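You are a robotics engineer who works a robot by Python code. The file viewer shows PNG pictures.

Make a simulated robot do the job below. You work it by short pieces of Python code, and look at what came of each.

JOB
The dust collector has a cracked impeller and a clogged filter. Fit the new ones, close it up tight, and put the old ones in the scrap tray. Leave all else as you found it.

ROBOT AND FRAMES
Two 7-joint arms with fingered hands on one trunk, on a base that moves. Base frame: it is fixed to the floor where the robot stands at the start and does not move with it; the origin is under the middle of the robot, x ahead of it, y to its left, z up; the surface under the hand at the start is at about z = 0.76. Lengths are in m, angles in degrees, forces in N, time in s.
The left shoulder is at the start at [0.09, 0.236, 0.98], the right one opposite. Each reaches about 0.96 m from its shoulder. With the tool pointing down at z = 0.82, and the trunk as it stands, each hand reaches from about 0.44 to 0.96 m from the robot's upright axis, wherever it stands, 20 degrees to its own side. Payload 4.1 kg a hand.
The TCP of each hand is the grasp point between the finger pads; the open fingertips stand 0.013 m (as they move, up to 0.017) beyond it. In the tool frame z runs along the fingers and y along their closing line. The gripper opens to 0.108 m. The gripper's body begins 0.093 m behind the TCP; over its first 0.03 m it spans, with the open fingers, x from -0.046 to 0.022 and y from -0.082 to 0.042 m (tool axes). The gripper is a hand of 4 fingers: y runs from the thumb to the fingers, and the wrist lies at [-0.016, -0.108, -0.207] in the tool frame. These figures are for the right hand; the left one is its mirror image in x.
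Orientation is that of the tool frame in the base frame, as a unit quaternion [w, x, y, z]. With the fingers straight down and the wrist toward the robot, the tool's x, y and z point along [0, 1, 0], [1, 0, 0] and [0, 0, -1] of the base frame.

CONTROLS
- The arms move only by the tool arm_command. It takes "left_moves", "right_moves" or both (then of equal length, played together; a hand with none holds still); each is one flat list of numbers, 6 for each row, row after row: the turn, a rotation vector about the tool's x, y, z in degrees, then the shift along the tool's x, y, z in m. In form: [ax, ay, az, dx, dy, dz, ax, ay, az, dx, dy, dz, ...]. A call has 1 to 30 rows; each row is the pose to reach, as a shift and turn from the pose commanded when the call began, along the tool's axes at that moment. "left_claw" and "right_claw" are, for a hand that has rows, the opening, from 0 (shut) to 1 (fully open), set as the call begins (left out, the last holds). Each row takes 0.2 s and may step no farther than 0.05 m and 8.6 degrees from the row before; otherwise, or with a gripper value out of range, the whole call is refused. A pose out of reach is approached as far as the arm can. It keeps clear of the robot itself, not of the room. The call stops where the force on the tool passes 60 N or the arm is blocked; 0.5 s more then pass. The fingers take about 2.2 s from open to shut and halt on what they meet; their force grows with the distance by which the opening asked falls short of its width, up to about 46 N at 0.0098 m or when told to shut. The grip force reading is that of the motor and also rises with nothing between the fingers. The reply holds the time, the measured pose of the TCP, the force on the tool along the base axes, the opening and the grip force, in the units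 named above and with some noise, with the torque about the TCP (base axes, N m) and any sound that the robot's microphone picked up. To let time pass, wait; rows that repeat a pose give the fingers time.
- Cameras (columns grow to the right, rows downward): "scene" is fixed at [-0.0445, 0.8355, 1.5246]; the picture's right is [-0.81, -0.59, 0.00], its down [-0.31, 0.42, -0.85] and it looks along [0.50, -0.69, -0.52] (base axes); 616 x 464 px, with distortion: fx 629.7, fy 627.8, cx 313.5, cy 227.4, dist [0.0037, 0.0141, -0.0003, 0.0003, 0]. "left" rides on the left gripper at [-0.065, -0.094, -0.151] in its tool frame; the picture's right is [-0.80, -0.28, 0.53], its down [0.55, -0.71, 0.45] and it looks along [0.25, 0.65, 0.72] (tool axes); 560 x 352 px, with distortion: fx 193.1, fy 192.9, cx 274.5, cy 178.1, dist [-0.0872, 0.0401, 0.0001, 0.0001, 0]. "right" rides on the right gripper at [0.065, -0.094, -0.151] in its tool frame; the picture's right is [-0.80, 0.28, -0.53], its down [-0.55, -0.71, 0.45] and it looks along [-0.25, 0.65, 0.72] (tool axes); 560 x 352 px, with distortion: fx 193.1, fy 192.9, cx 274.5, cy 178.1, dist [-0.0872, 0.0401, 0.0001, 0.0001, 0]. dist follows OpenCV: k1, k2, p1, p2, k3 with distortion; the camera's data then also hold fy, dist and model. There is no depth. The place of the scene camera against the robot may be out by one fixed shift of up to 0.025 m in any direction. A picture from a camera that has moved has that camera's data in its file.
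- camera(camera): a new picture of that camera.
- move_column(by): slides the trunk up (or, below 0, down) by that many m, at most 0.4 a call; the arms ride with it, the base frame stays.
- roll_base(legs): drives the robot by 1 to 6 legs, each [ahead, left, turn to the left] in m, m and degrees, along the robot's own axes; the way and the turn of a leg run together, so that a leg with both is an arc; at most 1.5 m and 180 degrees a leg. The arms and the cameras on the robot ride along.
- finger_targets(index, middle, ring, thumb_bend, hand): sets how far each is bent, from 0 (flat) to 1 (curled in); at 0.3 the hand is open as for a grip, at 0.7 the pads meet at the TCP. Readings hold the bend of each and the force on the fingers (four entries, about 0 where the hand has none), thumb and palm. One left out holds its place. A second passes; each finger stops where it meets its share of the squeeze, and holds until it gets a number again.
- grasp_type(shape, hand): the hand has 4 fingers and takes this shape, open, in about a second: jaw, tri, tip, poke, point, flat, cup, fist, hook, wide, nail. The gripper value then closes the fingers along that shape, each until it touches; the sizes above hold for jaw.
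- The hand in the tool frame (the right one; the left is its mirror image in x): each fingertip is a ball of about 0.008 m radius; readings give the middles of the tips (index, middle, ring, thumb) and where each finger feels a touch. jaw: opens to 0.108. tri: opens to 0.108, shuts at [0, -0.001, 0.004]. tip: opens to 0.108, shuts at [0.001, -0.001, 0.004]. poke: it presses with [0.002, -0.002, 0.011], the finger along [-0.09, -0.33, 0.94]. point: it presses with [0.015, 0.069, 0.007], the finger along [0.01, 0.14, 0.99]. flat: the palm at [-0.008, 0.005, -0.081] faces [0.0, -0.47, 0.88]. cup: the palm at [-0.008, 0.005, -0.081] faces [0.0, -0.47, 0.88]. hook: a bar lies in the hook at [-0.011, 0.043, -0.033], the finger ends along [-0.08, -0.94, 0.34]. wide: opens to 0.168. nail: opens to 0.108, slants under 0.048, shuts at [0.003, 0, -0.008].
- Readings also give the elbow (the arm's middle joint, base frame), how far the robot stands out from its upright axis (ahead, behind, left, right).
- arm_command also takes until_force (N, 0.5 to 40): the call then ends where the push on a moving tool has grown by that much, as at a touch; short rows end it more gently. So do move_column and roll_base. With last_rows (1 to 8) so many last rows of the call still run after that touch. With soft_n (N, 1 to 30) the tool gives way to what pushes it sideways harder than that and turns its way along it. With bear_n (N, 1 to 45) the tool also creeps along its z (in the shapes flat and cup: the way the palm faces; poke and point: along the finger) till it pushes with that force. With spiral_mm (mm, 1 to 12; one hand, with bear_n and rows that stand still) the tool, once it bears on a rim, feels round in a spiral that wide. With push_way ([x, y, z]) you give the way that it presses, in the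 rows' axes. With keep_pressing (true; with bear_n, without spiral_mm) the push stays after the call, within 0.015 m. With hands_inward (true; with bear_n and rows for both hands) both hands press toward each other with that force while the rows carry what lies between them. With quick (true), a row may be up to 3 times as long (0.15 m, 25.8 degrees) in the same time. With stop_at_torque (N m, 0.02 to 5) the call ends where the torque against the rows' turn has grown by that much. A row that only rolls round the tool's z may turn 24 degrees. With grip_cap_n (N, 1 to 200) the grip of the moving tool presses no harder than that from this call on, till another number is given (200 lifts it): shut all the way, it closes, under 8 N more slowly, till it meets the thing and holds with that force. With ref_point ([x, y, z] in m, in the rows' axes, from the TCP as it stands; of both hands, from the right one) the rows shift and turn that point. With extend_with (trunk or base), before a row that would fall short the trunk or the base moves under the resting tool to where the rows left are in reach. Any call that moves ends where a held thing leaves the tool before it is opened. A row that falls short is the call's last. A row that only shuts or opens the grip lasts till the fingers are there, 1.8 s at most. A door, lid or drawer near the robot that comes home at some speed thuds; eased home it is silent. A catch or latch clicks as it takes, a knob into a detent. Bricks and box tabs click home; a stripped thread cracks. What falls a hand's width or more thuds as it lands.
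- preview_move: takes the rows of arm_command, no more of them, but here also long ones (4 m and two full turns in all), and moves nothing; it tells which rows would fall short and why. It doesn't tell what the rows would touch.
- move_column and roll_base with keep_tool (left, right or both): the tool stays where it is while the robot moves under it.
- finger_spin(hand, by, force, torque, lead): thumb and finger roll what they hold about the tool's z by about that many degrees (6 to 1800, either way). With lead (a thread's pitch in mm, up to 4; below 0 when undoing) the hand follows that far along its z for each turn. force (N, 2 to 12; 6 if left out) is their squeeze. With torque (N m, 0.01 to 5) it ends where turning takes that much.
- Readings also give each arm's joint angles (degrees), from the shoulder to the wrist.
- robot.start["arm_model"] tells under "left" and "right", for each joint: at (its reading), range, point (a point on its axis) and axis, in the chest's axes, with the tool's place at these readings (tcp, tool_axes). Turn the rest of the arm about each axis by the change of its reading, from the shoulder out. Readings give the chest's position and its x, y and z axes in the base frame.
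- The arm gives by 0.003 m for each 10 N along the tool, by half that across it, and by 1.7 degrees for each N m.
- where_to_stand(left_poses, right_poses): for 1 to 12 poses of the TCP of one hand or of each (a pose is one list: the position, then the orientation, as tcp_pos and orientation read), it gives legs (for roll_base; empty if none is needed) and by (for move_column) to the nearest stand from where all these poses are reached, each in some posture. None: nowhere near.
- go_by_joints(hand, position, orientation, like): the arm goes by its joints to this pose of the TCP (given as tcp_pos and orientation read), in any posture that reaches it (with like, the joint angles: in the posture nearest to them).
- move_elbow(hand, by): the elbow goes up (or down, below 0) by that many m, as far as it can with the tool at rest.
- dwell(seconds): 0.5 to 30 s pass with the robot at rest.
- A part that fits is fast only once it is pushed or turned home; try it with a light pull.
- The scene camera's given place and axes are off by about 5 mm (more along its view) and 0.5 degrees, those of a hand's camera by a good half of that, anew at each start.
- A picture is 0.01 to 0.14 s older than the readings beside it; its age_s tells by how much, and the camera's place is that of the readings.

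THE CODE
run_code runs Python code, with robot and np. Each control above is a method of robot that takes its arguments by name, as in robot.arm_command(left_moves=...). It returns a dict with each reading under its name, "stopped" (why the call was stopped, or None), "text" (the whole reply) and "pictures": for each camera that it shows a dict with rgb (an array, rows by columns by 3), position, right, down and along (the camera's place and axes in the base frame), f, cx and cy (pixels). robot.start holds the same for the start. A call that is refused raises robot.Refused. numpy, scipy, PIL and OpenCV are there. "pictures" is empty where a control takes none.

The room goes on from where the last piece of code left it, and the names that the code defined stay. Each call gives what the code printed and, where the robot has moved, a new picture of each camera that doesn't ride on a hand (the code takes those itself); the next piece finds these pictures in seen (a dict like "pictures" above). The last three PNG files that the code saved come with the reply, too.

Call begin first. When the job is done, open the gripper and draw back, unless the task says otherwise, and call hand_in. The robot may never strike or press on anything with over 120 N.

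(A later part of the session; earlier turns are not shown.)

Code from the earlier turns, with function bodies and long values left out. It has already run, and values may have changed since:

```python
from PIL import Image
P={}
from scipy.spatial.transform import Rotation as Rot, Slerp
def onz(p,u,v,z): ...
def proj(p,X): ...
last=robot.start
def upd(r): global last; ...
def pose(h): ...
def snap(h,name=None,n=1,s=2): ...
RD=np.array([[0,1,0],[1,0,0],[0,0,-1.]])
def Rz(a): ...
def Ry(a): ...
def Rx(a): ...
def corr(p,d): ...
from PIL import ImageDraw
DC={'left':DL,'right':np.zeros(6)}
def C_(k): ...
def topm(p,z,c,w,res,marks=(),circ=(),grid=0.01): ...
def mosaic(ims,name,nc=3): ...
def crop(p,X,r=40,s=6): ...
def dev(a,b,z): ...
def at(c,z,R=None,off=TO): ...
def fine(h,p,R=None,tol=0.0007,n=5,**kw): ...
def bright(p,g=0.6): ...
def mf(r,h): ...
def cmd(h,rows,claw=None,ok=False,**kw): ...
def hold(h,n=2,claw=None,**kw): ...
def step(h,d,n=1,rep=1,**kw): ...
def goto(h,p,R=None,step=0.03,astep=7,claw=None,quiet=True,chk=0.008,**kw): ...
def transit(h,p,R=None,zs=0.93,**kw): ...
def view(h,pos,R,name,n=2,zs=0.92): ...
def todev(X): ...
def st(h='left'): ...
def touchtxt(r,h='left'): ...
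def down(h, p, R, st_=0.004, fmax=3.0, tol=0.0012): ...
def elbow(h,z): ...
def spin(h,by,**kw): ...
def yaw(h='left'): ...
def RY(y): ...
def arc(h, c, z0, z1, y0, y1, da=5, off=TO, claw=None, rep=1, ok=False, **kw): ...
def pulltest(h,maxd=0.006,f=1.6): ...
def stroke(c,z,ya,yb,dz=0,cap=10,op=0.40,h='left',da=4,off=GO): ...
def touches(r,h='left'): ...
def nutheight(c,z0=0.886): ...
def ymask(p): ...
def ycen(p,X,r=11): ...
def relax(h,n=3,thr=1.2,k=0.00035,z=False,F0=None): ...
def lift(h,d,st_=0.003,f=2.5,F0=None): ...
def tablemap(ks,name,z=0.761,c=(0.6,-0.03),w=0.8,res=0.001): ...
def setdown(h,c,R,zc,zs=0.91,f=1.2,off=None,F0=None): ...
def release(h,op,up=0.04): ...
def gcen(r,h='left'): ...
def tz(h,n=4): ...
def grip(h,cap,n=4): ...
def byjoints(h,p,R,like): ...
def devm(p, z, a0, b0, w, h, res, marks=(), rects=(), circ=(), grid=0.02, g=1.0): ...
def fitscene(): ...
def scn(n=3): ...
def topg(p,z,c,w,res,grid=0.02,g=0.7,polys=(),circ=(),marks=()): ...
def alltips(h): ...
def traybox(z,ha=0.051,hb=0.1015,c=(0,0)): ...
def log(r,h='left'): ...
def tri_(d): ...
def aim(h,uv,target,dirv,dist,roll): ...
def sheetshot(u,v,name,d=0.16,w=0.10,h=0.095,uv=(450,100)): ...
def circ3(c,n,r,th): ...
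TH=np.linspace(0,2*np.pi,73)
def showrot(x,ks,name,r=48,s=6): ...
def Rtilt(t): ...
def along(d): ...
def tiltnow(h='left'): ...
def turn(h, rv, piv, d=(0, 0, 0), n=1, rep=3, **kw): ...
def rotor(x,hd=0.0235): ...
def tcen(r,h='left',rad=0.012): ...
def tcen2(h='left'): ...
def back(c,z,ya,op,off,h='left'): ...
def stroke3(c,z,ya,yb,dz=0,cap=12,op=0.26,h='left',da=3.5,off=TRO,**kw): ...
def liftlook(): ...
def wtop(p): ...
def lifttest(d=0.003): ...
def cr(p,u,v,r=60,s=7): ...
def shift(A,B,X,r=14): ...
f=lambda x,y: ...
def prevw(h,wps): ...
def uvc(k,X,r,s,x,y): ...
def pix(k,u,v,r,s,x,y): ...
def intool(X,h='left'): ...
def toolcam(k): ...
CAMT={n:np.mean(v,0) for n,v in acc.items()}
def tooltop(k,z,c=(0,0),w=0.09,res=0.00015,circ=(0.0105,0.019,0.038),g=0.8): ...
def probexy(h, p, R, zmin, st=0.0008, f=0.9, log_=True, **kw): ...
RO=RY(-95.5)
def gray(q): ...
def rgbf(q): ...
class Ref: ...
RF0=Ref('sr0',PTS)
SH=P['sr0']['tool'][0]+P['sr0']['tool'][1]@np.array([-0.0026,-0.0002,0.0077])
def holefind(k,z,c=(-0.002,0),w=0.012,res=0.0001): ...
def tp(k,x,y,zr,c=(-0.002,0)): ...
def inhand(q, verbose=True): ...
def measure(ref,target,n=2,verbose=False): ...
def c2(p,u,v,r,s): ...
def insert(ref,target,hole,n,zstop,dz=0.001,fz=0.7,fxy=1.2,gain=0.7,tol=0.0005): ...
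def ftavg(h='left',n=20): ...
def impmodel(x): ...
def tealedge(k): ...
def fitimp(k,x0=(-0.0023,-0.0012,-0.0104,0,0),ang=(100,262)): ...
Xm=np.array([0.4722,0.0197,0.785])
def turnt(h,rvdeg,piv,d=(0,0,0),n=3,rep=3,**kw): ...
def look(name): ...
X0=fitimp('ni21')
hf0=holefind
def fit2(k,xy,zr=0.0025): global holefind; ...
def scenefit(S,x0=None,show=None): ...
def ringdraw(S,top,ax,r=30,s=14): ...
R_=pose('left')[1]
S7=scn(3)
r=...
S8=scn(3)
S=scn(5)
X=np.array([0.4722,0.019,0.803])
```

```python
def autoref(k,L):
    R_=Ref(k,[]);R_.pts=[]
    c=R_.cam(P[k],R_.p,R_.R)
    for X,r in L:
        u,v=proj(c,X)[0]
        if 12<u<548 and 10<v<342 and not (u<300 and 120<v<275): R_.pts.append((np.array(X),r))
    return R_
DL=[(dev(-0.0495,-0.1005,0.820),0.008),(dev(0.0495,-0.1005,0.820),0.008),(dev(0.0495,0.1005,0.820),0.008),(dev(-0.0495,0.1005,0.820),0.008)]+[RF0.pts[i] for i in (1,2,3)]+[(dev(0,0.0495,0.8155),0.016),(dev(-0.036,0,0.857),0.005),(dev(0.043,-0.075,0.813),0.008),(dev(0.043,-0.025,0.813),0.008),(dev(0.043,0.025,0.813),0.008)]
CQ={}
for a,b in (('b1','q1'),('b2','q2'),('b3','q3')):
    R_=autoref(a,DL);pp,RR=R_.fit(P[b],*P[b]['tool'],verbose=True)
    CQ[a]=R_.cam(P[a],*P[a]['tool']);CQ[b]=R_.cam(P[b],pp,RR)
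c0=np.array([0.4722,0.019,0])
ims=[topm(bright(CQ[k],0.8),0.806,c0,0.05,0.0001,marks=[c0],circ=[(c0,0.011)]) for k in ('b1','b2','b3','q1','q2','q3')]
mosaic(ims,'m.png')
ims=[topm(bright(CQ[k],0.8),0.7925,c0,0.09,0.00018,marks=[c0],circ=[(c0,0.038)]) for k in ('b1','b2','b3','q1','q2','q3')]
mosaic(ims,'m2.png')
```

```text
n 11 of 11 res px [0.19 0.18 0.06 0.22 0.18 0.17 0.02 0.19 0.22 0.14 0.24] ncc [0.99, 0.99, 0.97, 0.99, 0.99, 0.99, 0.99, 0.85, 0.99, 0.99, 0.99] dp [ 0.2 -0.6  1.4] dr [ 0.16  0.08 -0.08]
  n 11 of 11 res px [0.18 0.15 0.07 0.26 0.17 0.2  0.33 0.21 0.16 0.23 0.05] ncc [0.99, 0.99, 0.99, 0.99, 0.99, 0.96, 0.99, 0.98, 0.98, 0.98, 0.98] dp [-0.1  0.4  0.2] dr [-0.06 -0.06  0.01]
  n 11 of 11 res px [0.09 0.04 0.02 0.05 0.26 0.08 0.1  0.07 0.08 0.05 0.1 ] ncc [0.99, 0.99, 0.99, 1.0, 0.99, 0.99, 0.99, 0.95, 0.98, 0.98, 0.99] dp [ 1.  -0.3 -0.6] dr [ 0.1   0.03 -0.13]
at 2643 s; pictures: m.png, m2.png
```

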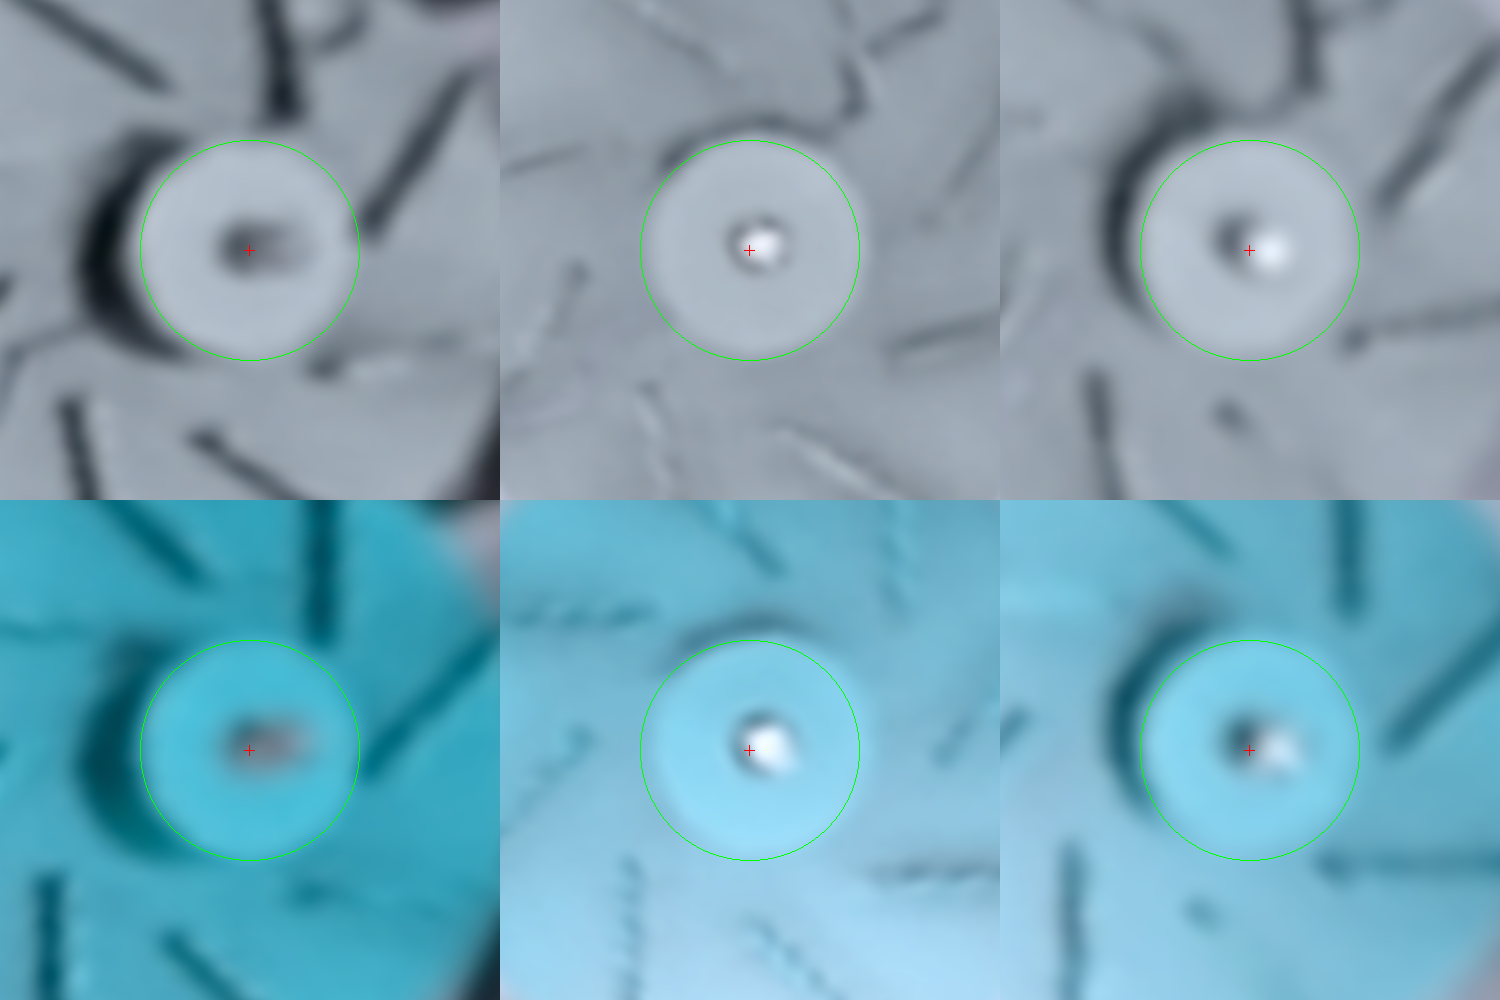

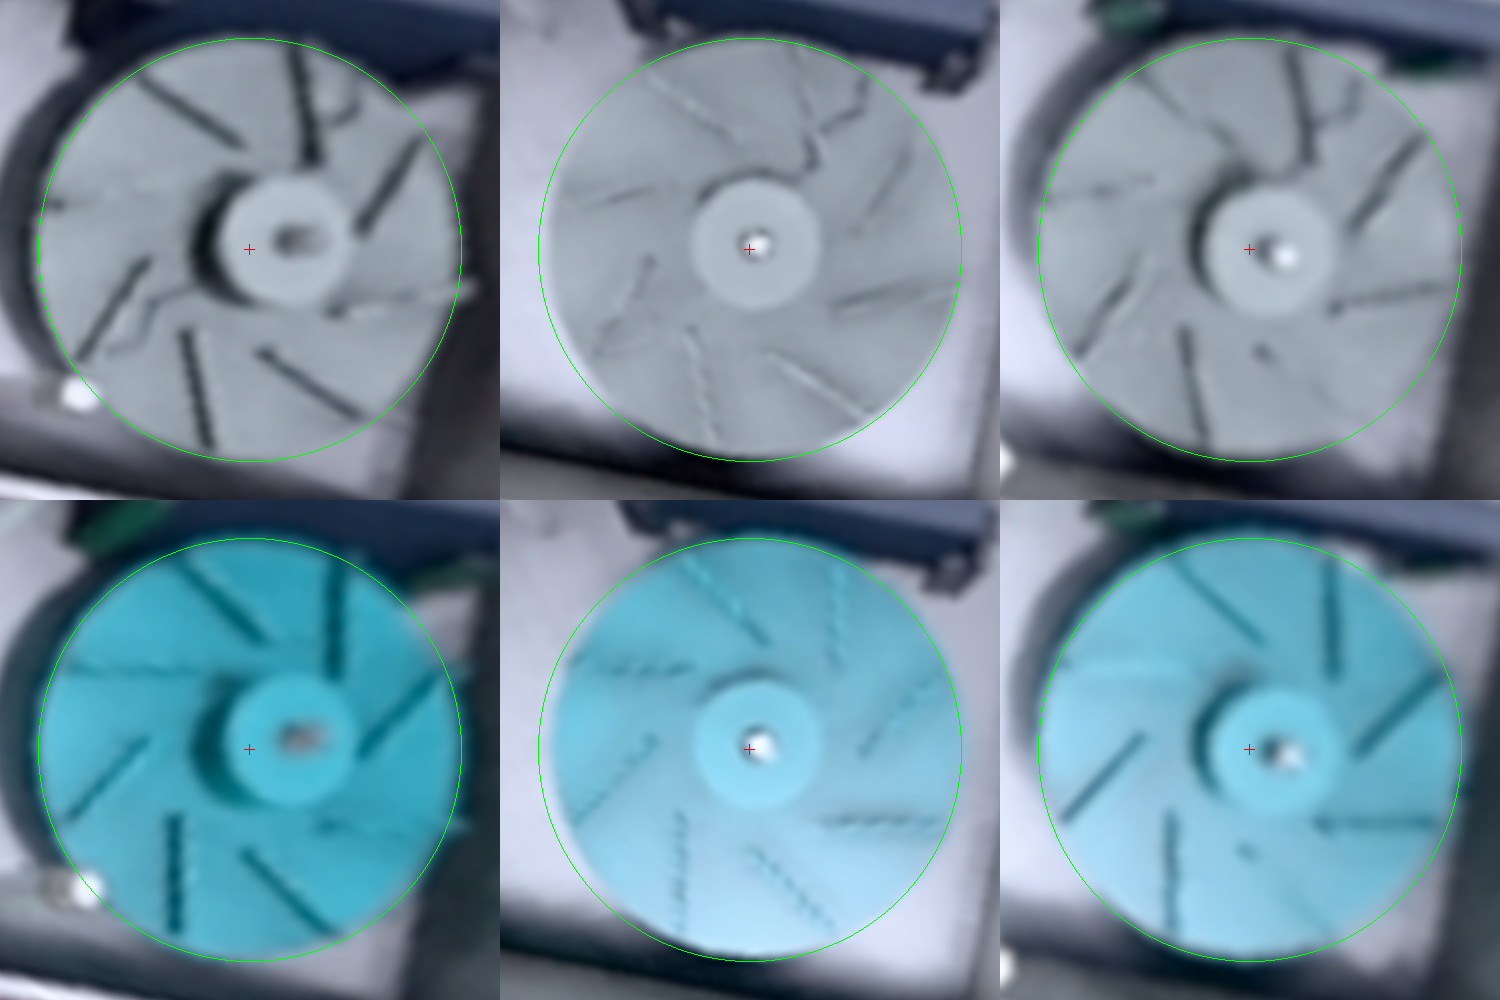

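```python
RN_=RY(-95.5)@Rx(-3)
SH2=SH+[-0.0006,0.0006,0.0019]
transit('left',[0.473,0.019,0.89],RN_,zs=0.91)
elbow('left',1.18)
hold('left',2,0.42)
fine('left',at(SH2,0.829,RN_,np.array([0.0005,-0.002,0])),RN_)
q=snap('left','sr1',n=5);q['tool']=pose('left');q['h']='left'
pp,RR=RF0.fit(q,*pose('left'),verbose=True)
q['tool']=(pp,RR)
RF1=Ref('sr1',[]);RF1.pts=[RF0.pts[i] for i in range(len(RF0.pts))]
cq=RF1.cam(q,pp,RR)
ims=[topm(bright(cq,0.7),z,SH,0.04,0.00008,marks=[SH,SH2],circ=[(SH2,0.0025),(SH2,0.011)]) for z in (0.806,0.813,0.815)]
goto('left',[0.473,0.019,0.905],RN_,step=0.015,claw=0.26)
RWN=RY(-80)@Rx(-3)
goto('left',[0.39,0.27,0.905],RWN,step=0.025,astep=6)
cWN=np.array([0.3885,0.272,0]);TW=np.array([0.0003,-0.0015,0.005])
goto('left',at(cWN,0.80,RWN,TW),RWN,step=0.02)
fine('left',at(cWN,0.783,RWN,TW),RWN)
q=snap('left','wn6',n=3);q['tool']=pose('left');q['h']='left';cq=RF1.cam(q,*q['tool'])
ims+=[topm(bright(cq,0.7),z,cWN,0.04,0.00008,marks=[cWN],circ=[(cWN,0.012)]) for z in (0.771,0.761)]
ims+=[topm(bright(P['SQ'],0.7),0.771,cWN,0.04,0.00008,marks=[cWN],circ=[(cWN,0.012)])]
mosaic(ims,'m.png')
```

```text
elbow [0.3843, 0.4529, 1.1863] [58.7, 48.1, -82.9, 120.5, 72.2, -38.7, -13.8]
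left at [0.4696 0.0172 0.83  ] err mm [-1.3 -1.1  0.9] F [0.3, -0.4, 0.0] elbow [0.3763, 0.4372, 1.1472]
  n 10 of 11 res px [0.32 0.5  1.07 0.23 0.25 0.16 4.35 0.25 0.11 1.72] ncc [0.99, 0.98, 0.98, 0.99, 0.97, 0.97, 0.93, 0.98, 0.96, None, 0.89] dp [ 1.1  1.  -1. ] dr [ 0.28  0.64 -0.19]
left at [0.3879 0.2713 0.788 ] err mm [-0.5  0.6 -0.1] F [-0.6, -0.6, 0.0] elbow [0.2161, 0.5876, 1.2214]
at 2661 s; pictures: scene, sr1.png, wn6.png, m.png
```

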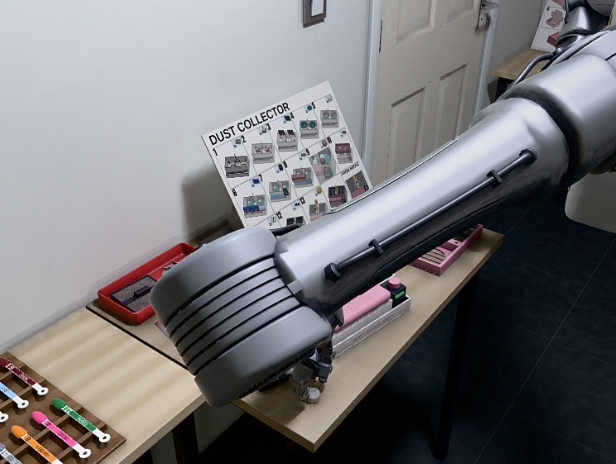

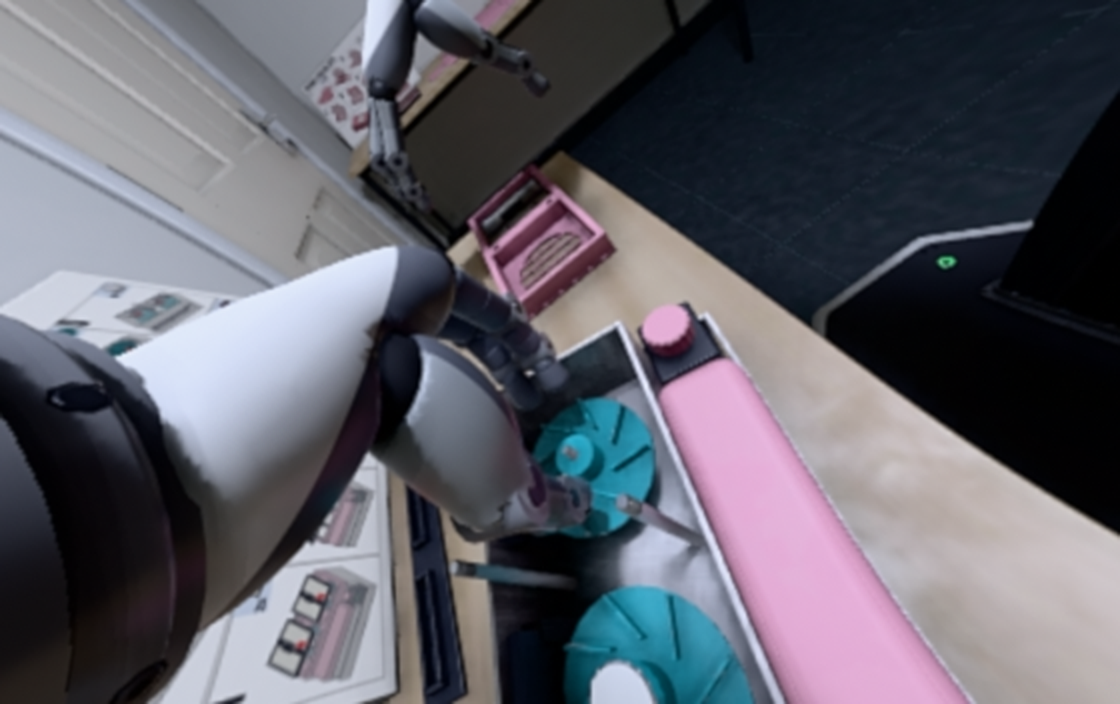

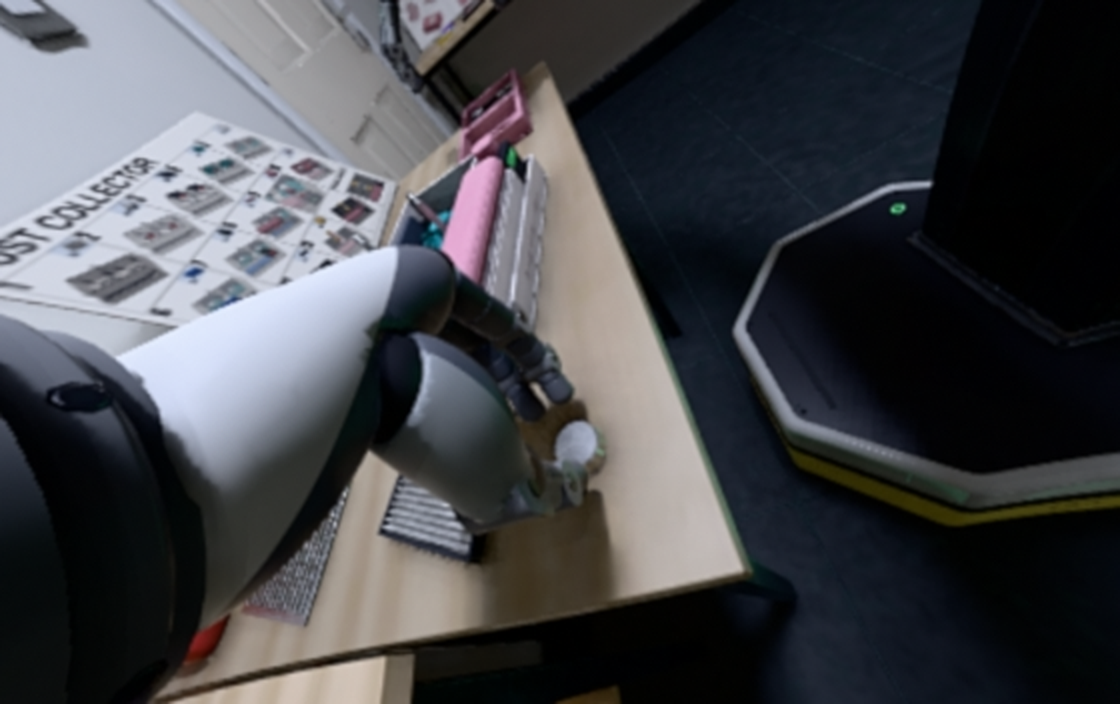

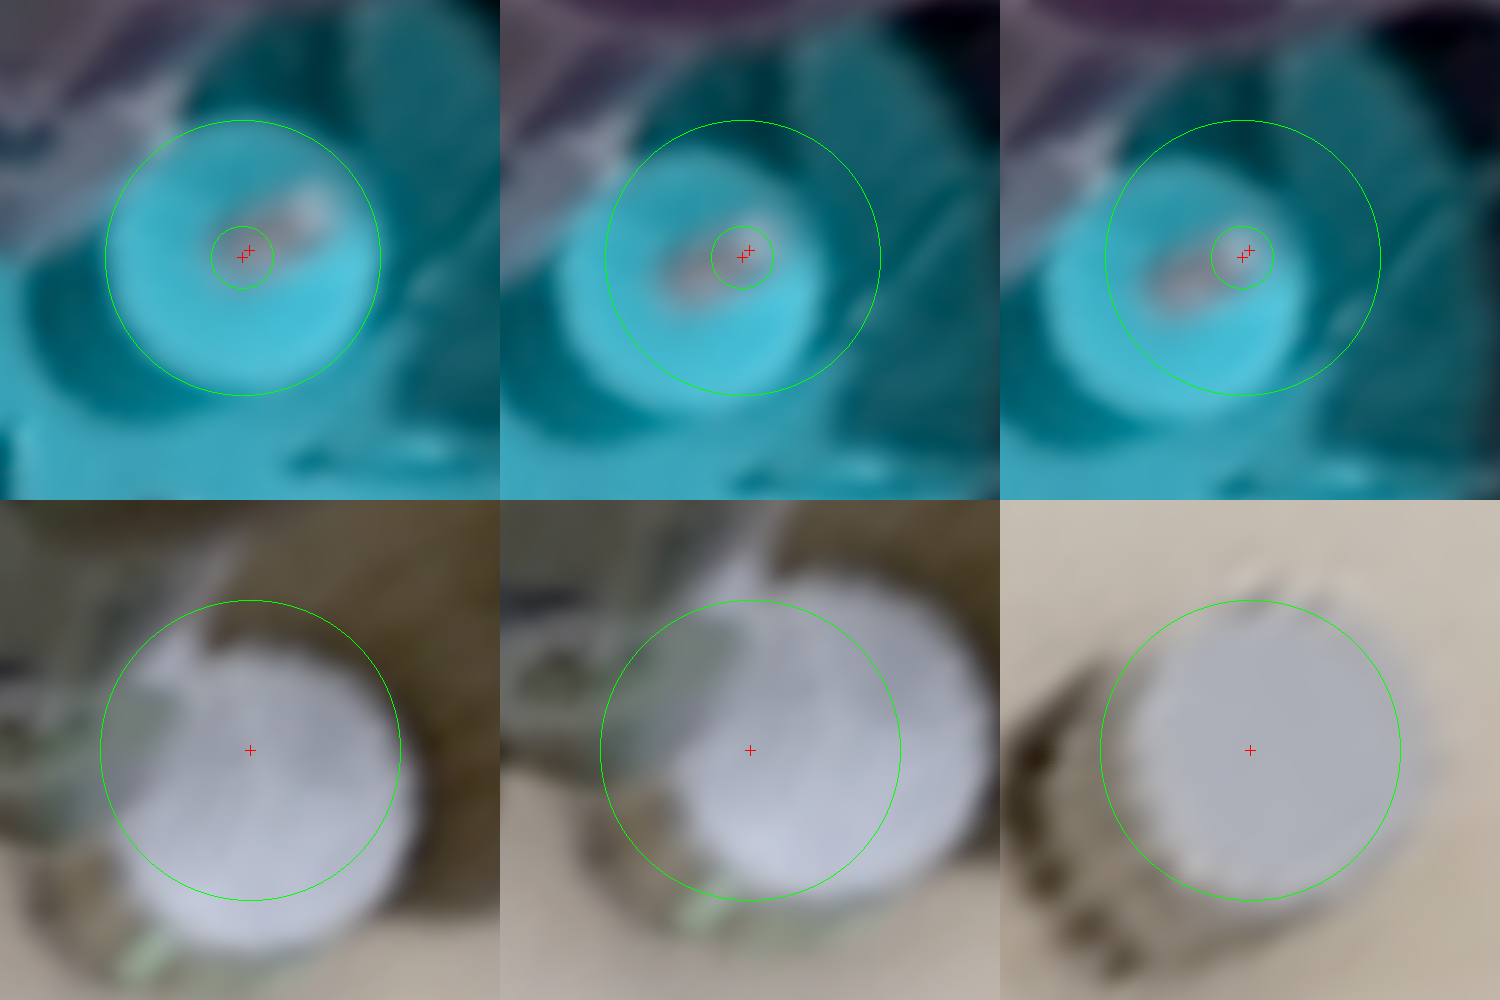

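```python
SH3=np.array([SH[0]+0.0003,SH[1],0.815])
cWN=np.array([0.3845,0.2713,0]);TW=np.array([0.0,-0.0015,0.004])
fine('left',at(cWN,0.780,RWN,TW),RWN)
down('left',at(cWN,0.7725,RWN,TW),RWN,st_=0.003,fmax=1.2)
probexy('left',at(cWN,0.77,RWN,TW),RWN,0.770,f=1.5)
touchtxt(last);print(last['left_fingertips'])
q=snap('left','wn7',n=3);q['tool']=pose('left');q['h']='left'
z=pose('left')[0][2]
mosaic([tooltop('wn7',zz,(0,-0.0015),w=0.06,res=0.0001,circ=(0.012,),g=0.7) for zz in (z-0.772,z-0.761)],'m.png')
```

```text
left at [0.3848 0.2703 0.7845] err mm [0.1 0.3 0.4] F [-0.6, -0.1, -0.3] elbow [0.2132, 0.5879, 1.219]
   [0.3837, 0.2703, 0.7755] [-0.5 -0.2  0.1] [0.0, 0.1, 0.0, 0.0, 0.0, 0.0]
   [0.3851, 0.2709, 0.7741] [-0.1 -0.1  0.2] [0.0, 0.1, 0.0, 0.0, 0.3, 0.1]
   [0.3852, 0.2711, 0.7741] [-0.8  0.3  1.6] [0.0, 0.0, 0.1, 0.1, 0.7, 0.1]
left_touch: [-, -, -, [-0.0023, -0.0255, 0.0129]]
[[-0.0088, 0.0219, 0.005], [0.0092, 0.0219, 0.0042], [0.027, -0.0072, -0.0594], [0.0018, -0.0209, 0.0029]]
at 2669 s; pictures: scene, wn7.png, m.png
```

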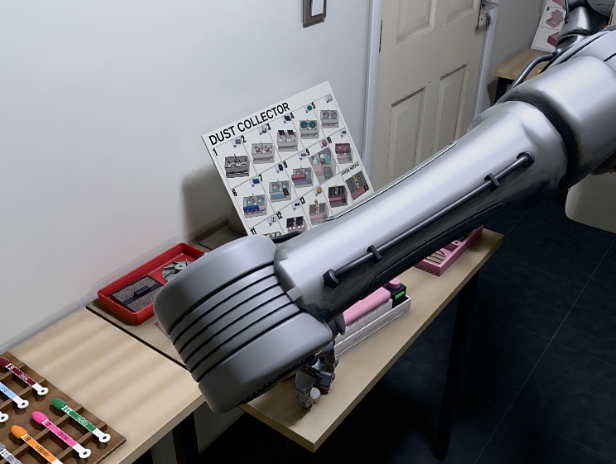

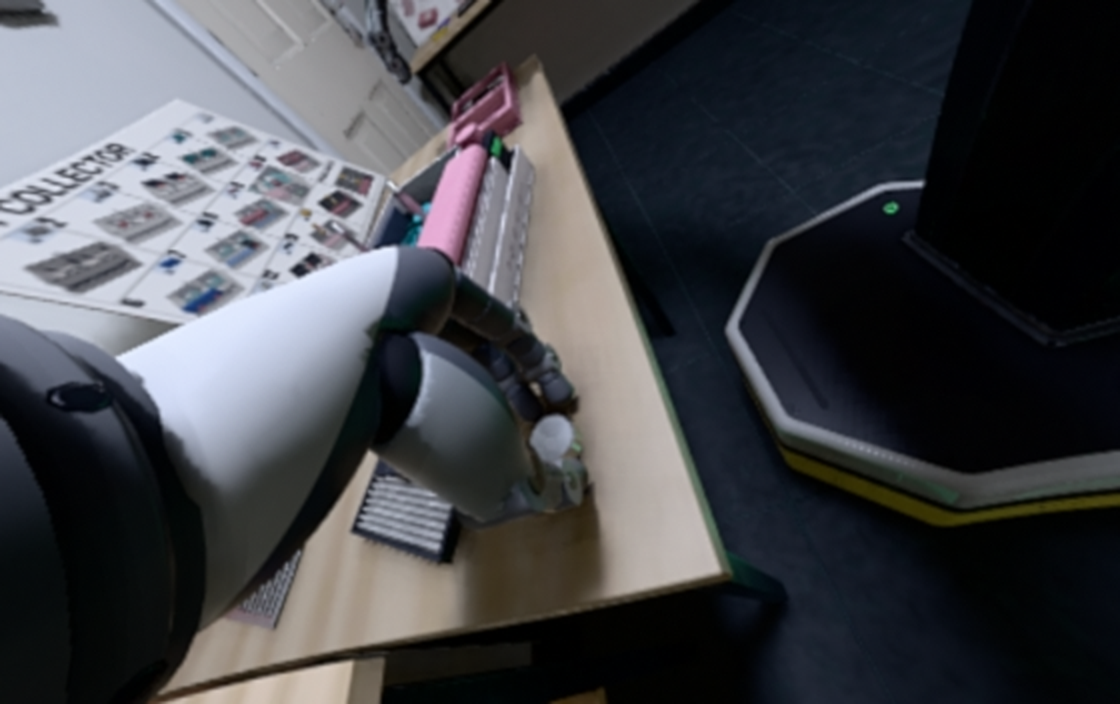

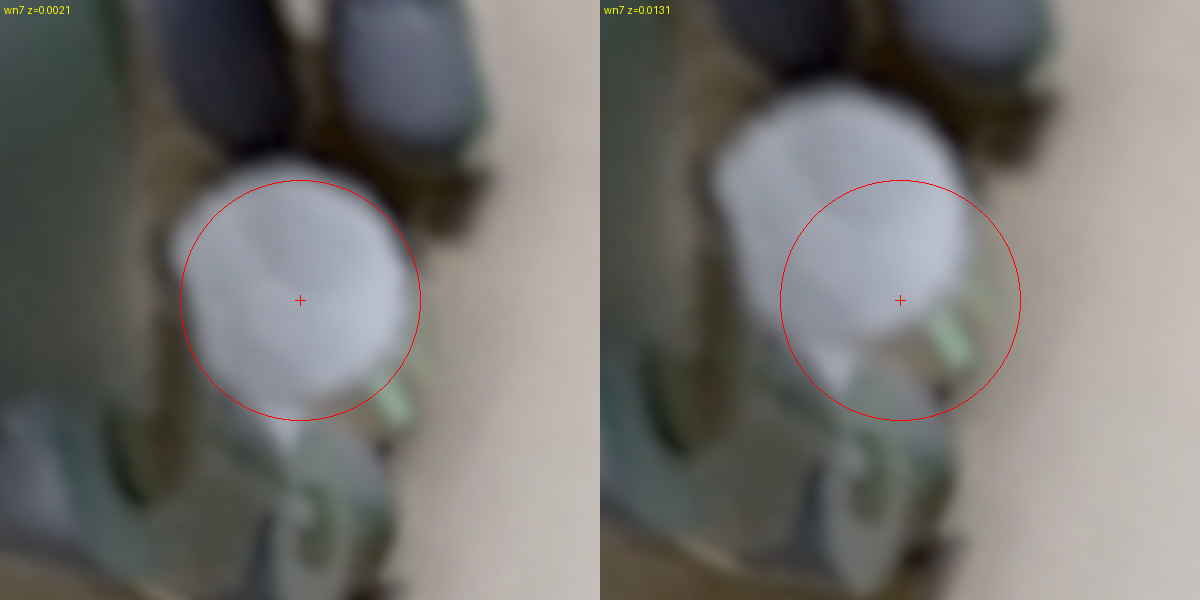

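```python
r=cmd('left',[[0,0,0,0.0013,0.001,-0.0003]]*3);log(r)
r=hold('left',7,0.0,grip_cap_n=4,ok=True);log(r);touchtxt(r);print(r['left_fingertips'])
q=snap('left','wn8',n=3);q['tool']=pose('left');q['h']='left';zg=pose('left')[0][2]
r=step('left',[0,0,0.006],3,1,ok=True);log(r);touchtxt(r);print(r['left_fingertips'])
q=snap('left','wn9',n=3);q['tool']=pose('left');q['h']='left'
mosaic([tooltop(k,0.002,(0,-0.0015),w=0.06,res=0.0001,circ=(0.012,),g=0.7) for k in ('wn2','wn8','wn9')],'m.png')
```

```text
yaw -80.1 tcp [0.3854 0.2707 0.7742] mid [0.3821 0.2694 0.7703] mid_t [-3.5  0.5  4. ] w 0.0282 ff [0.1, 0.0, 0.1] 0.0 F [0.4 0.  0.3] T [-0.01, 0.02, 0.02]
yaw -80.1 tcp [0.3855 0.2706 0.7738] mid [0.3808 0.2726 0.77  ] mid_t [-4.2 -3.   3.7] w 0.0194 ff [2.0, 2.0, 0.0] 4.3 F [-0.   0.1  0.8] T [0.02, -0.01, 0.01]
left_touch: [[-0.0067, 0.0092, 0.0057], [0.0066, 0.0103, 0.0042], -, [-0.0003, -0.0135, 0.0049]]
[[-0.0096, 0.0139, 0.0041], [0.0093, 0.0163, 0.0045], [0.0266, -0.0061, -0.0666], [0.0011, -0.0199, 0.0033]]
yaw -80.0 tcp [0.3859 0.2701 0.7806] mid [0.3812 0.2721 0.7768] mid_t [-4.2 -3.   3.7] w 0.0194 ff [2.0, 1.9, 0.0] 3.6 F [-0.4 -1.1  0.2] T [0.03, 0.03, 0.02]
left_touch: [[-0.0063, 0.0084, 0.0046], [0.007, 0.0103, 0.005], -, [-0.0005, -0.013, 0.0032]]
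[[-0.0096, 0.0139, 0.0041], [0.0093, 0.0163, 0.0045], [0.0266, -0.0061, -0.0666], [0.0011, -0.0199, 0.0033]]
at 2673 s; pictures: scene, wn8.png, wn9.png, m.png
```

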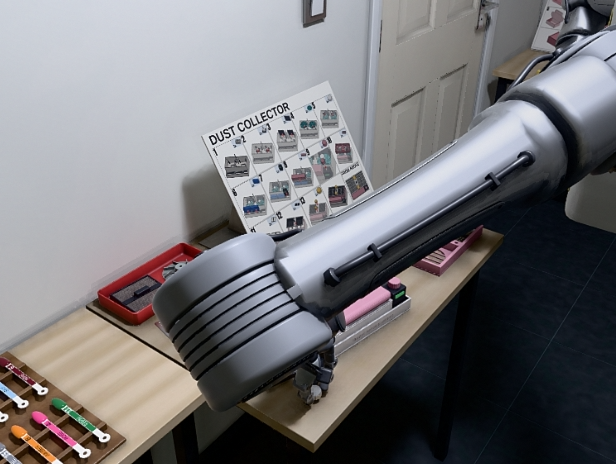

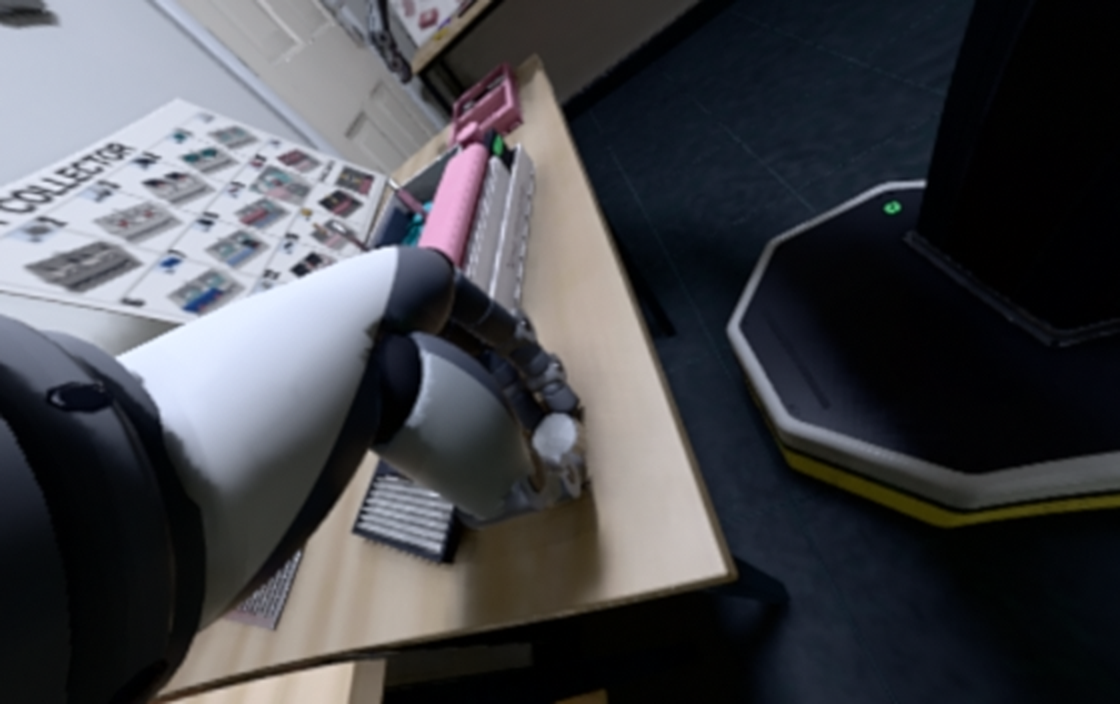

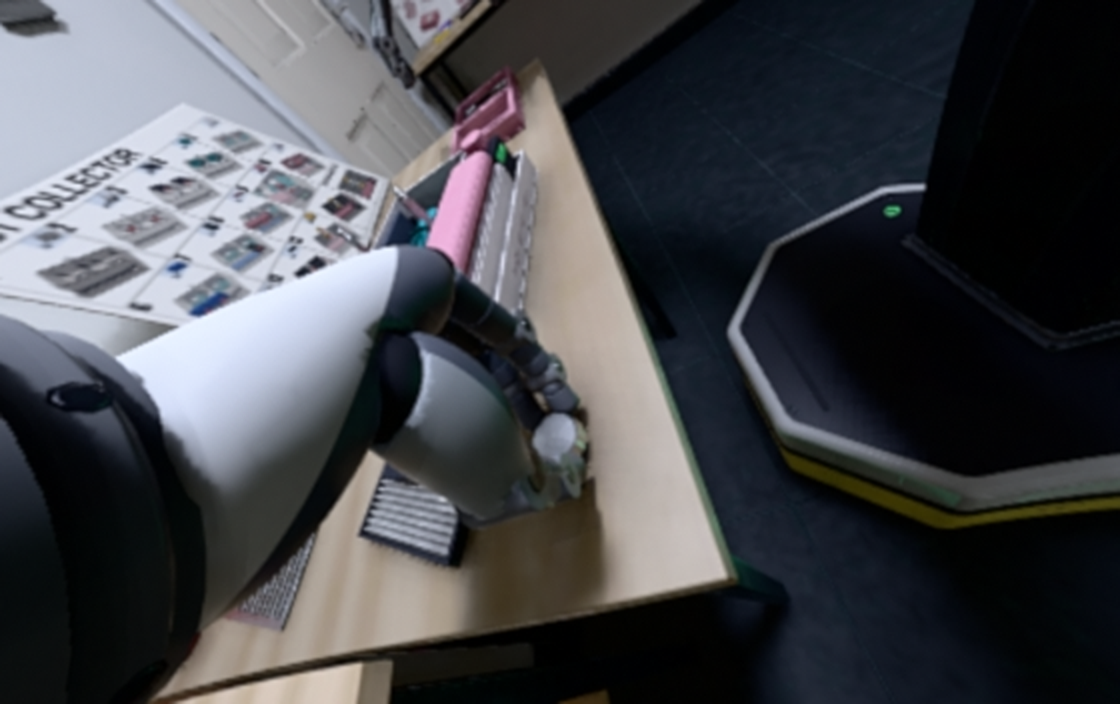

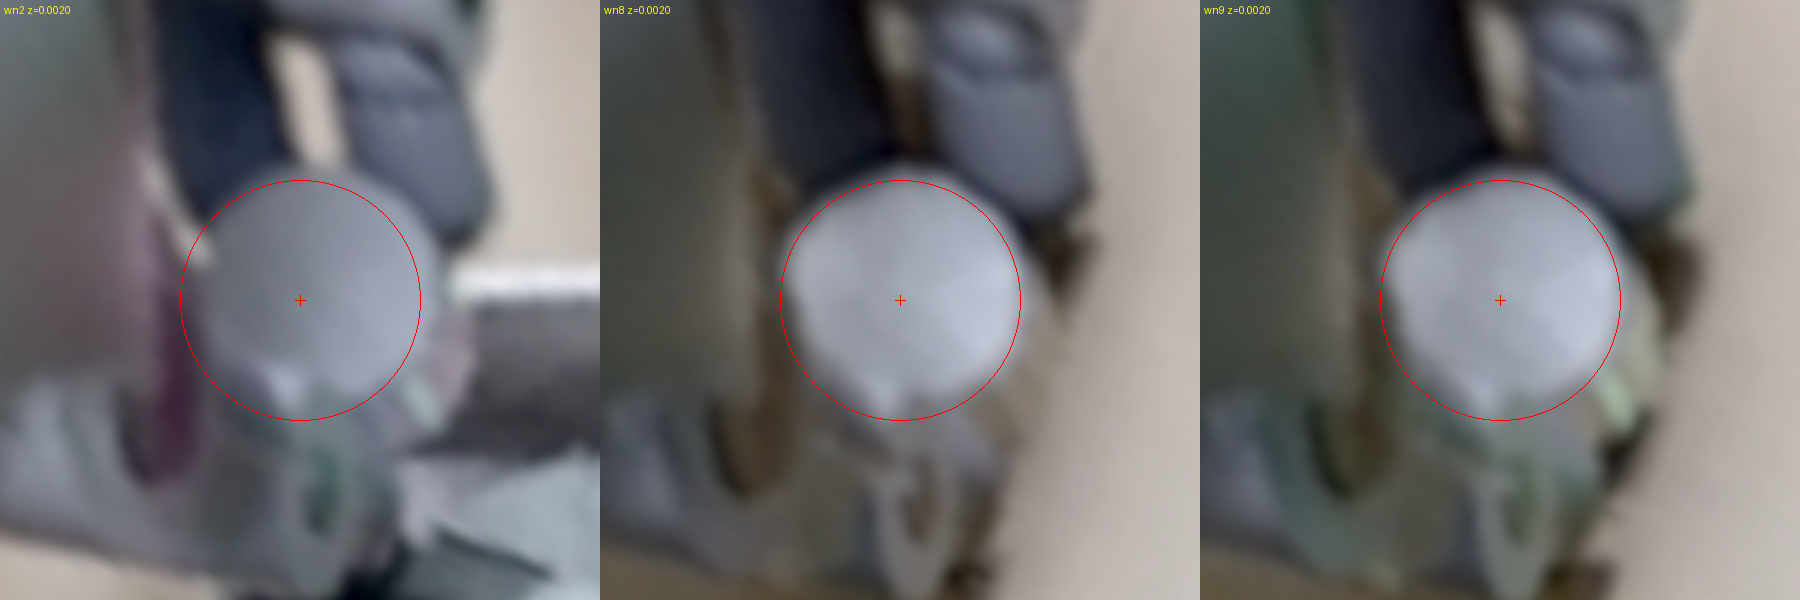

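```python
NB=np.array([-0.0002,-0.0013,0.013])
goto('left',[0.388,0.268,0.90],RWN,step=0.025)
goto('left',SH3+[0,0,0.075]-RN_@NB,RN_,step=0.025,astep=6)
elbow('left',1.18)
goto('left',SH3+[0,0,0.018]-RN_@NB,RN_,step=0.015);log(last)
goto('left',SH3+[0,0,0.005]-RN_@NB,RN_,step=0.004);log(last);touchtxt(last)
q,s,pp=measure(RF1,SH3,verbose=True);P['wn10']=q
print('shaft in tool',s*1000,'nut bottom',NB*1000,last['time'])
mosaic([tooltop(k,0.002,(0,-0.0015),w=0.06,res=0.0001,circ=(0.012,),g=0.7) for k in ('wn9','wn10')]+[crop(bright(scn(3),0.7),SH,30,10)],'m.png')
```

```text
elbow [0.379, 0.451, 1.1886] [57.4, 48.1, -80.5, 121.1, 72.4, -40.6, -14.4]
yaw -95.5 tcp [0.4712 0.018  0.8459] mid [0.4676 0.0204 0.8425] mid_t [-3.8 -2.2  3.3] w 0.0178 ff [2.1, 1.7, 0.0] 3.6 F [-0.   0.1  0.8] T [0.0, -0.01, -0.01]
yaw -95.5 tcp [0.4756 0.0195 0.8323] mid [0.472  0.0219 0.8289] mid_t [-3.8 -2.2  3.3] w 0.0178 ff [2.1, 1.7, 0.1] 3.5 F [-0.   0.1  0.8] T [0.0, 0.05, -0.01]
left_touch: [[-0.0061, 0.0099, 0.0047], [0.0057, 0.0096, 0.0056], -, [0.0, -0.0131, 0.004]]
  n 11 of 11 res px [0.4  0.32 0.38 0.15 0.54 0.45 6.41 0.02 0.4  2.26 1.25] ncc [0.99, 0.99, 0.99, 0.99, 0.97, 0.98, 0.94, 0.98, 0.99, 0.95, 0.93] dp [-1.4  0.6  0.6] dr [-0.03  0.67 -0.48]
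shaft in tool [-1.5191 -0.3333 17.8754] nut bottom [-0.2 -1.3 13. ] 2680.8
at 2681 s; pictures: scene, m.png
```

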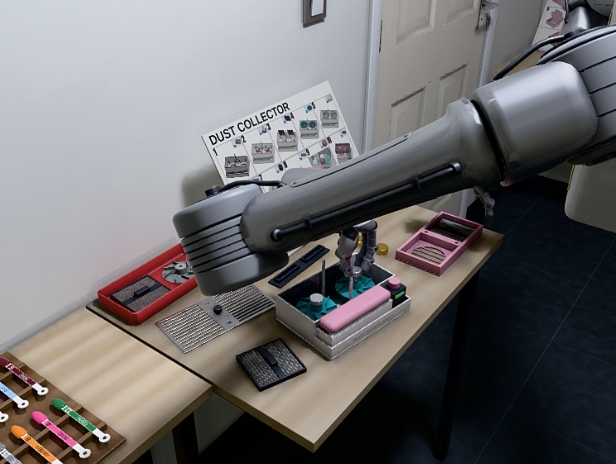

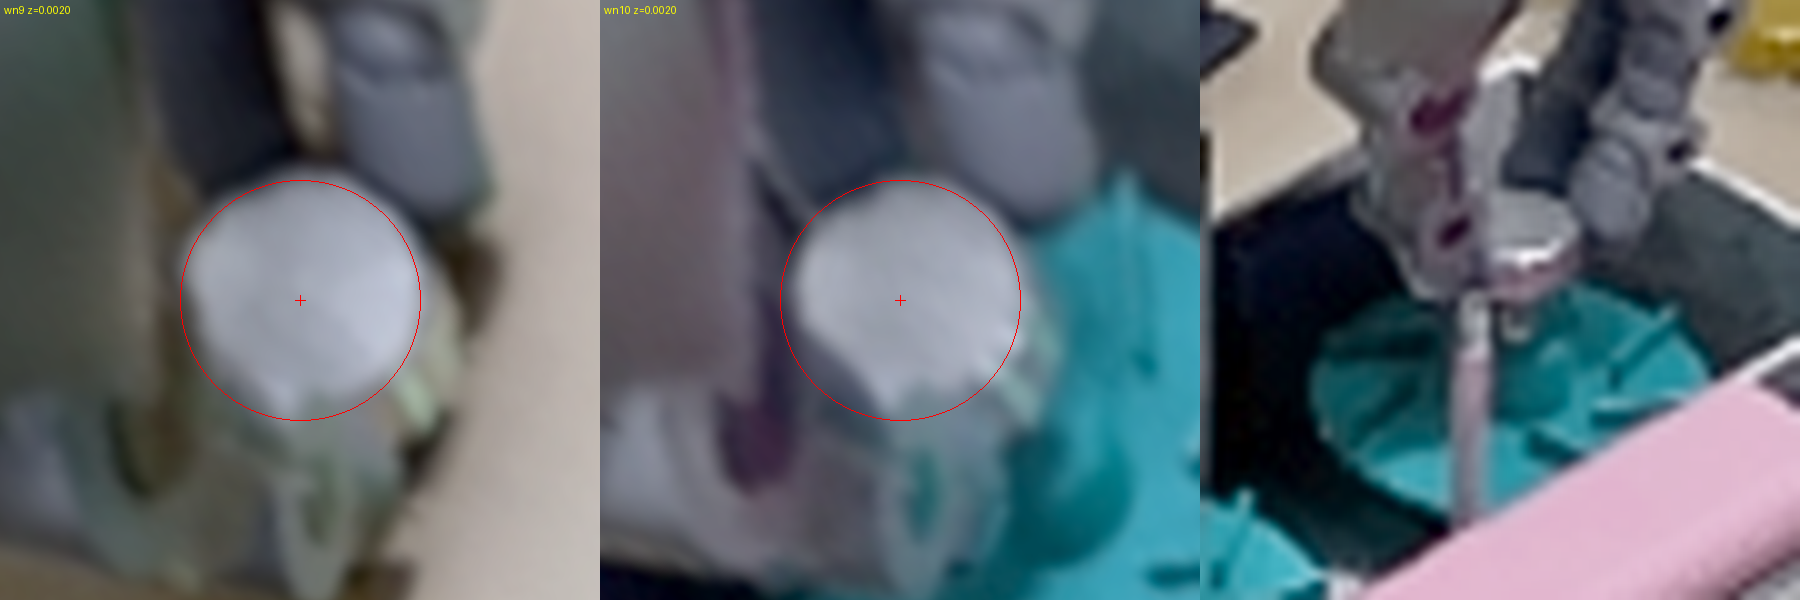

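```python
def rawpose(q):
    c=corr(q,DC['left']);Rc_=np.stack([c['right'],c['down'],c['along']],1);Rt=np.stack([CAMT['right'],CAMT['down'],CAMT['along']],1)
    R=Rot.from_matrix(Rc_@np.linalg.inv(Rt)).as_matrix();return np.array(c['position'])-R@CAMT['position'],R
old=RF1.cam(P['sr1'],*P['sr1']['tool']);uvS=proj(old,SH3)[0]
P['sr1']['tool']=rawpose(P['sr1']);print(P['sr1']['tool'][0])
RF1=Ref('sr1',[(619,325,0.820,0.008),(668,328,0.838,0.014),(728,362,0.824,0.008),(665,392,0.824,0.008),(640,612,0.795,0.011),(676,622,0.795,0.011),(458,568,0.855,0.005),(708,316,0.80,0.007),(425,640,0.766,0.012),(622,503,0.857,0.004),(622,672,0.8155,0.006)])
c1=RF1.cam(P['sr1'],*P['sr1']['tool']);SH3=onz(c1,*uvS,0.8157);print(SH3, onz(c1,*proj(old,[SH[0]+0.0002,SH[1]-0.0001,0.806])[0],0.8067))
q,s,pp=measure(RF1,SH3,n=4,verbose=True)
print('shaft in tool',s*1000,'nut bottom',NB*1000,pp)
print(RF0.fit(q,*pose('left'),verbose=True)[0])
```

```text
[0.4707 0.0179 0.8302]
[0.4728 0.0191 0.8157] [0.4728 0.019  0.8067]
  n 11 of 11 res px [0.26 0.2  0.29 0.23 0.12 0.07 0.35 0.3  1.11 0.35 0.68] ncc [0.99, 0.99, 0.99, 0.99, 0.97, 0.98, 0.89, 0.99, 0.98, 0.93, 0.99] dp [-1.6  0.6  2. ] dr [ 0.02 -0.06 -0.09]
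shaft in tool [-1.2636  0.2286 18.6309] nut bottom [-0.2 -1.3 13. ] [0.474  0.0201 0.8343]
  n 11 of 11 res px [0.39 0.23 0.67 0.34 0.09 0.08 2.25 0.14 0.67 0.19 0.81] ncc [0.99, 0.99, 0.99, 0.99, 0.97, 0.97, 0.98, 0.98, 0.98, 0.98, 0.94] dp [-1.5  0.5  0.8] dr [ 0.43 -0.04  0.09]
[0.4741 0.02   0.8331]
at 2681 s; pictures: none, as the robot has not moved
```

```python
F0=np.array([0,0,0.0])
def insert2(ref,target,hole,n,zstop,dz=0.0012,fz=0.8,fxy=1.3,gain=0.8,tol=0.0006,off=(0,0,0),rep=4):
    # steers in base axes; hole: point in the tool frame
    def meas():
        q=snap('left',n=2);q['tool']=pose('left');q['h']='left'
        pp,RR=ref.fit(q,*pose('left'),it=2);return q,np.array(target)+off-(pp+RR@hole),pp
    q,e,pp=meas();F=np.zeros(3)
    for i in range(n):
        d=np.array([gain*e[0],gain*e[1],-(dz if np.linalg.norm(e[:2])<tol or e[2]<-0.003 or e[2]>0.0015 else dz*0.3)])
        r=cmd('left',[[0,0,0]+list(pose('left')[1].T@d)]*rep,ok=True);F=mf(r,'left')-F0
        if F[2]>fz or np.linalg.norm(F[:2])>fxy: F=mf(hold('left',5,ok=True),'left')-F0
        q,e,pp=meas()
        print('t %.1f'%r['time'],'vis',pp.round(4),'err',(e[:2]*1000).round(1),'depth %.1f'%(e[2]*1000),'F',F.round(1),'ff',r['left_finger forces'][:2],r['left_finger forces'][4],'w',r['left_grip_width'])
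        if F[2]>fz or np.linalg.norm(F[:2])>fxy or r['stopped'] or e[2]>zstop: break
    return q,e,pp,F
q,e,pp,F=insert2(RF1,SH3,NB,12,0.006)
P['wn11']=q;touchtxt(last)
mosaic([tooltop(k,0.002,(0,-0.0015),w=0.06,res=0.0001,circ=(0.012,),g=0.7) for k in ('wn10','wn11')]+[crop(bright(scn(3),0.7),SH,30,10)],'m.png')
```

```text
t 2681.7 vis [0.4729 0.0188 0.833 ] err [-0.  -0.4] depth -4.2 F [-0.1  0.1 -0.3] ff [2.0, 1.9] 3.7 w 0.0186
t 2682.6 vis [0.473  0.0188 0.8311] err [-0.1 -0.4] depth -2.4 F [ 0.1 -0.3 -0.1] ff [1.9, 2.0] 3.7 w 0.0186
t 2683.5 vis [0.4726 0.0183 0.8303] err [0.2 0.1] depth -1.5 F [-0.   0.2 -0.3] ff [2.2, 1.7] 3.6 w 0.0184
t 2684.4 vis [0.4734 0.0174 0.8297] err [-0.6  1. ] depth -1.0 F [-0.  -0.1 -0.1] ff [2.2, 1.7] 3.6 w 0.0175
t 2685.3 vis [0.4725 0.0179 0.8289] err [0.3 0.5] depth -0.2 F [-0.1 -0.  -0.2] ff [2.3, 1.7] 3.7 w 0.0175
t 2686.2 vis [0.473  0.0191 0.8273] err [-0.2 -0.7] depth 1.5 F [ 0.1 -0.4  0.6] ff [2.2, 2.0] 3.8 w 0.0175
t 2687.1 vis [0.4724 0.0186 0.8273] err [ 0.4 -0.2] depth 1.5 F [0.6 0.4 0.7] ff [1.9, 2.0] 4.0 w 0.0175
t 2688.0 vis [0.4721 0.0183 0.8256] err [0.8 0. ] depth 3.2 F [ 0.3  0.4 -0.2] ff [1.8, 2.0] 3.6 w 0.0175
t 2688.9 vis [0.4726 0.0185 0.8247] err [ 0.2 -0.1] depth 4.1 F [ 0.  -0.2  0.2] ff [2.0, 2.0] 3.4 w 0.0174
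t 2689.8 vis [0.4736 0.0179 0.8238] err [-0.8  0.4] depth 4.9 F [ 0.1  0.2 -0.7] ff [1.9, 1.8] 3.2 w 0.0174
t 2690.7 vis [0.4735 0.0189 0.8229] err [-0.6 -0.6] depth 5.9 F [-0.3 -0.3  0.2] ff [2.1, 2.2] 3.3 w 0.0174
t 2691.6 vis [0.4731 0.0186 0.8226] err [-0.3 -0.3] depth 6.1 F [0.3 0.  1.3] ff [2.0, 2.5] 4.2 w 0.0169
left_touch: [[-0.005, 0.0102, 0.0062], [0.0074, 0.011, 0.0064], -, [0.0003, -0.0125, 0.0049]]
at 2693 s; pictures: scene, m.png
```

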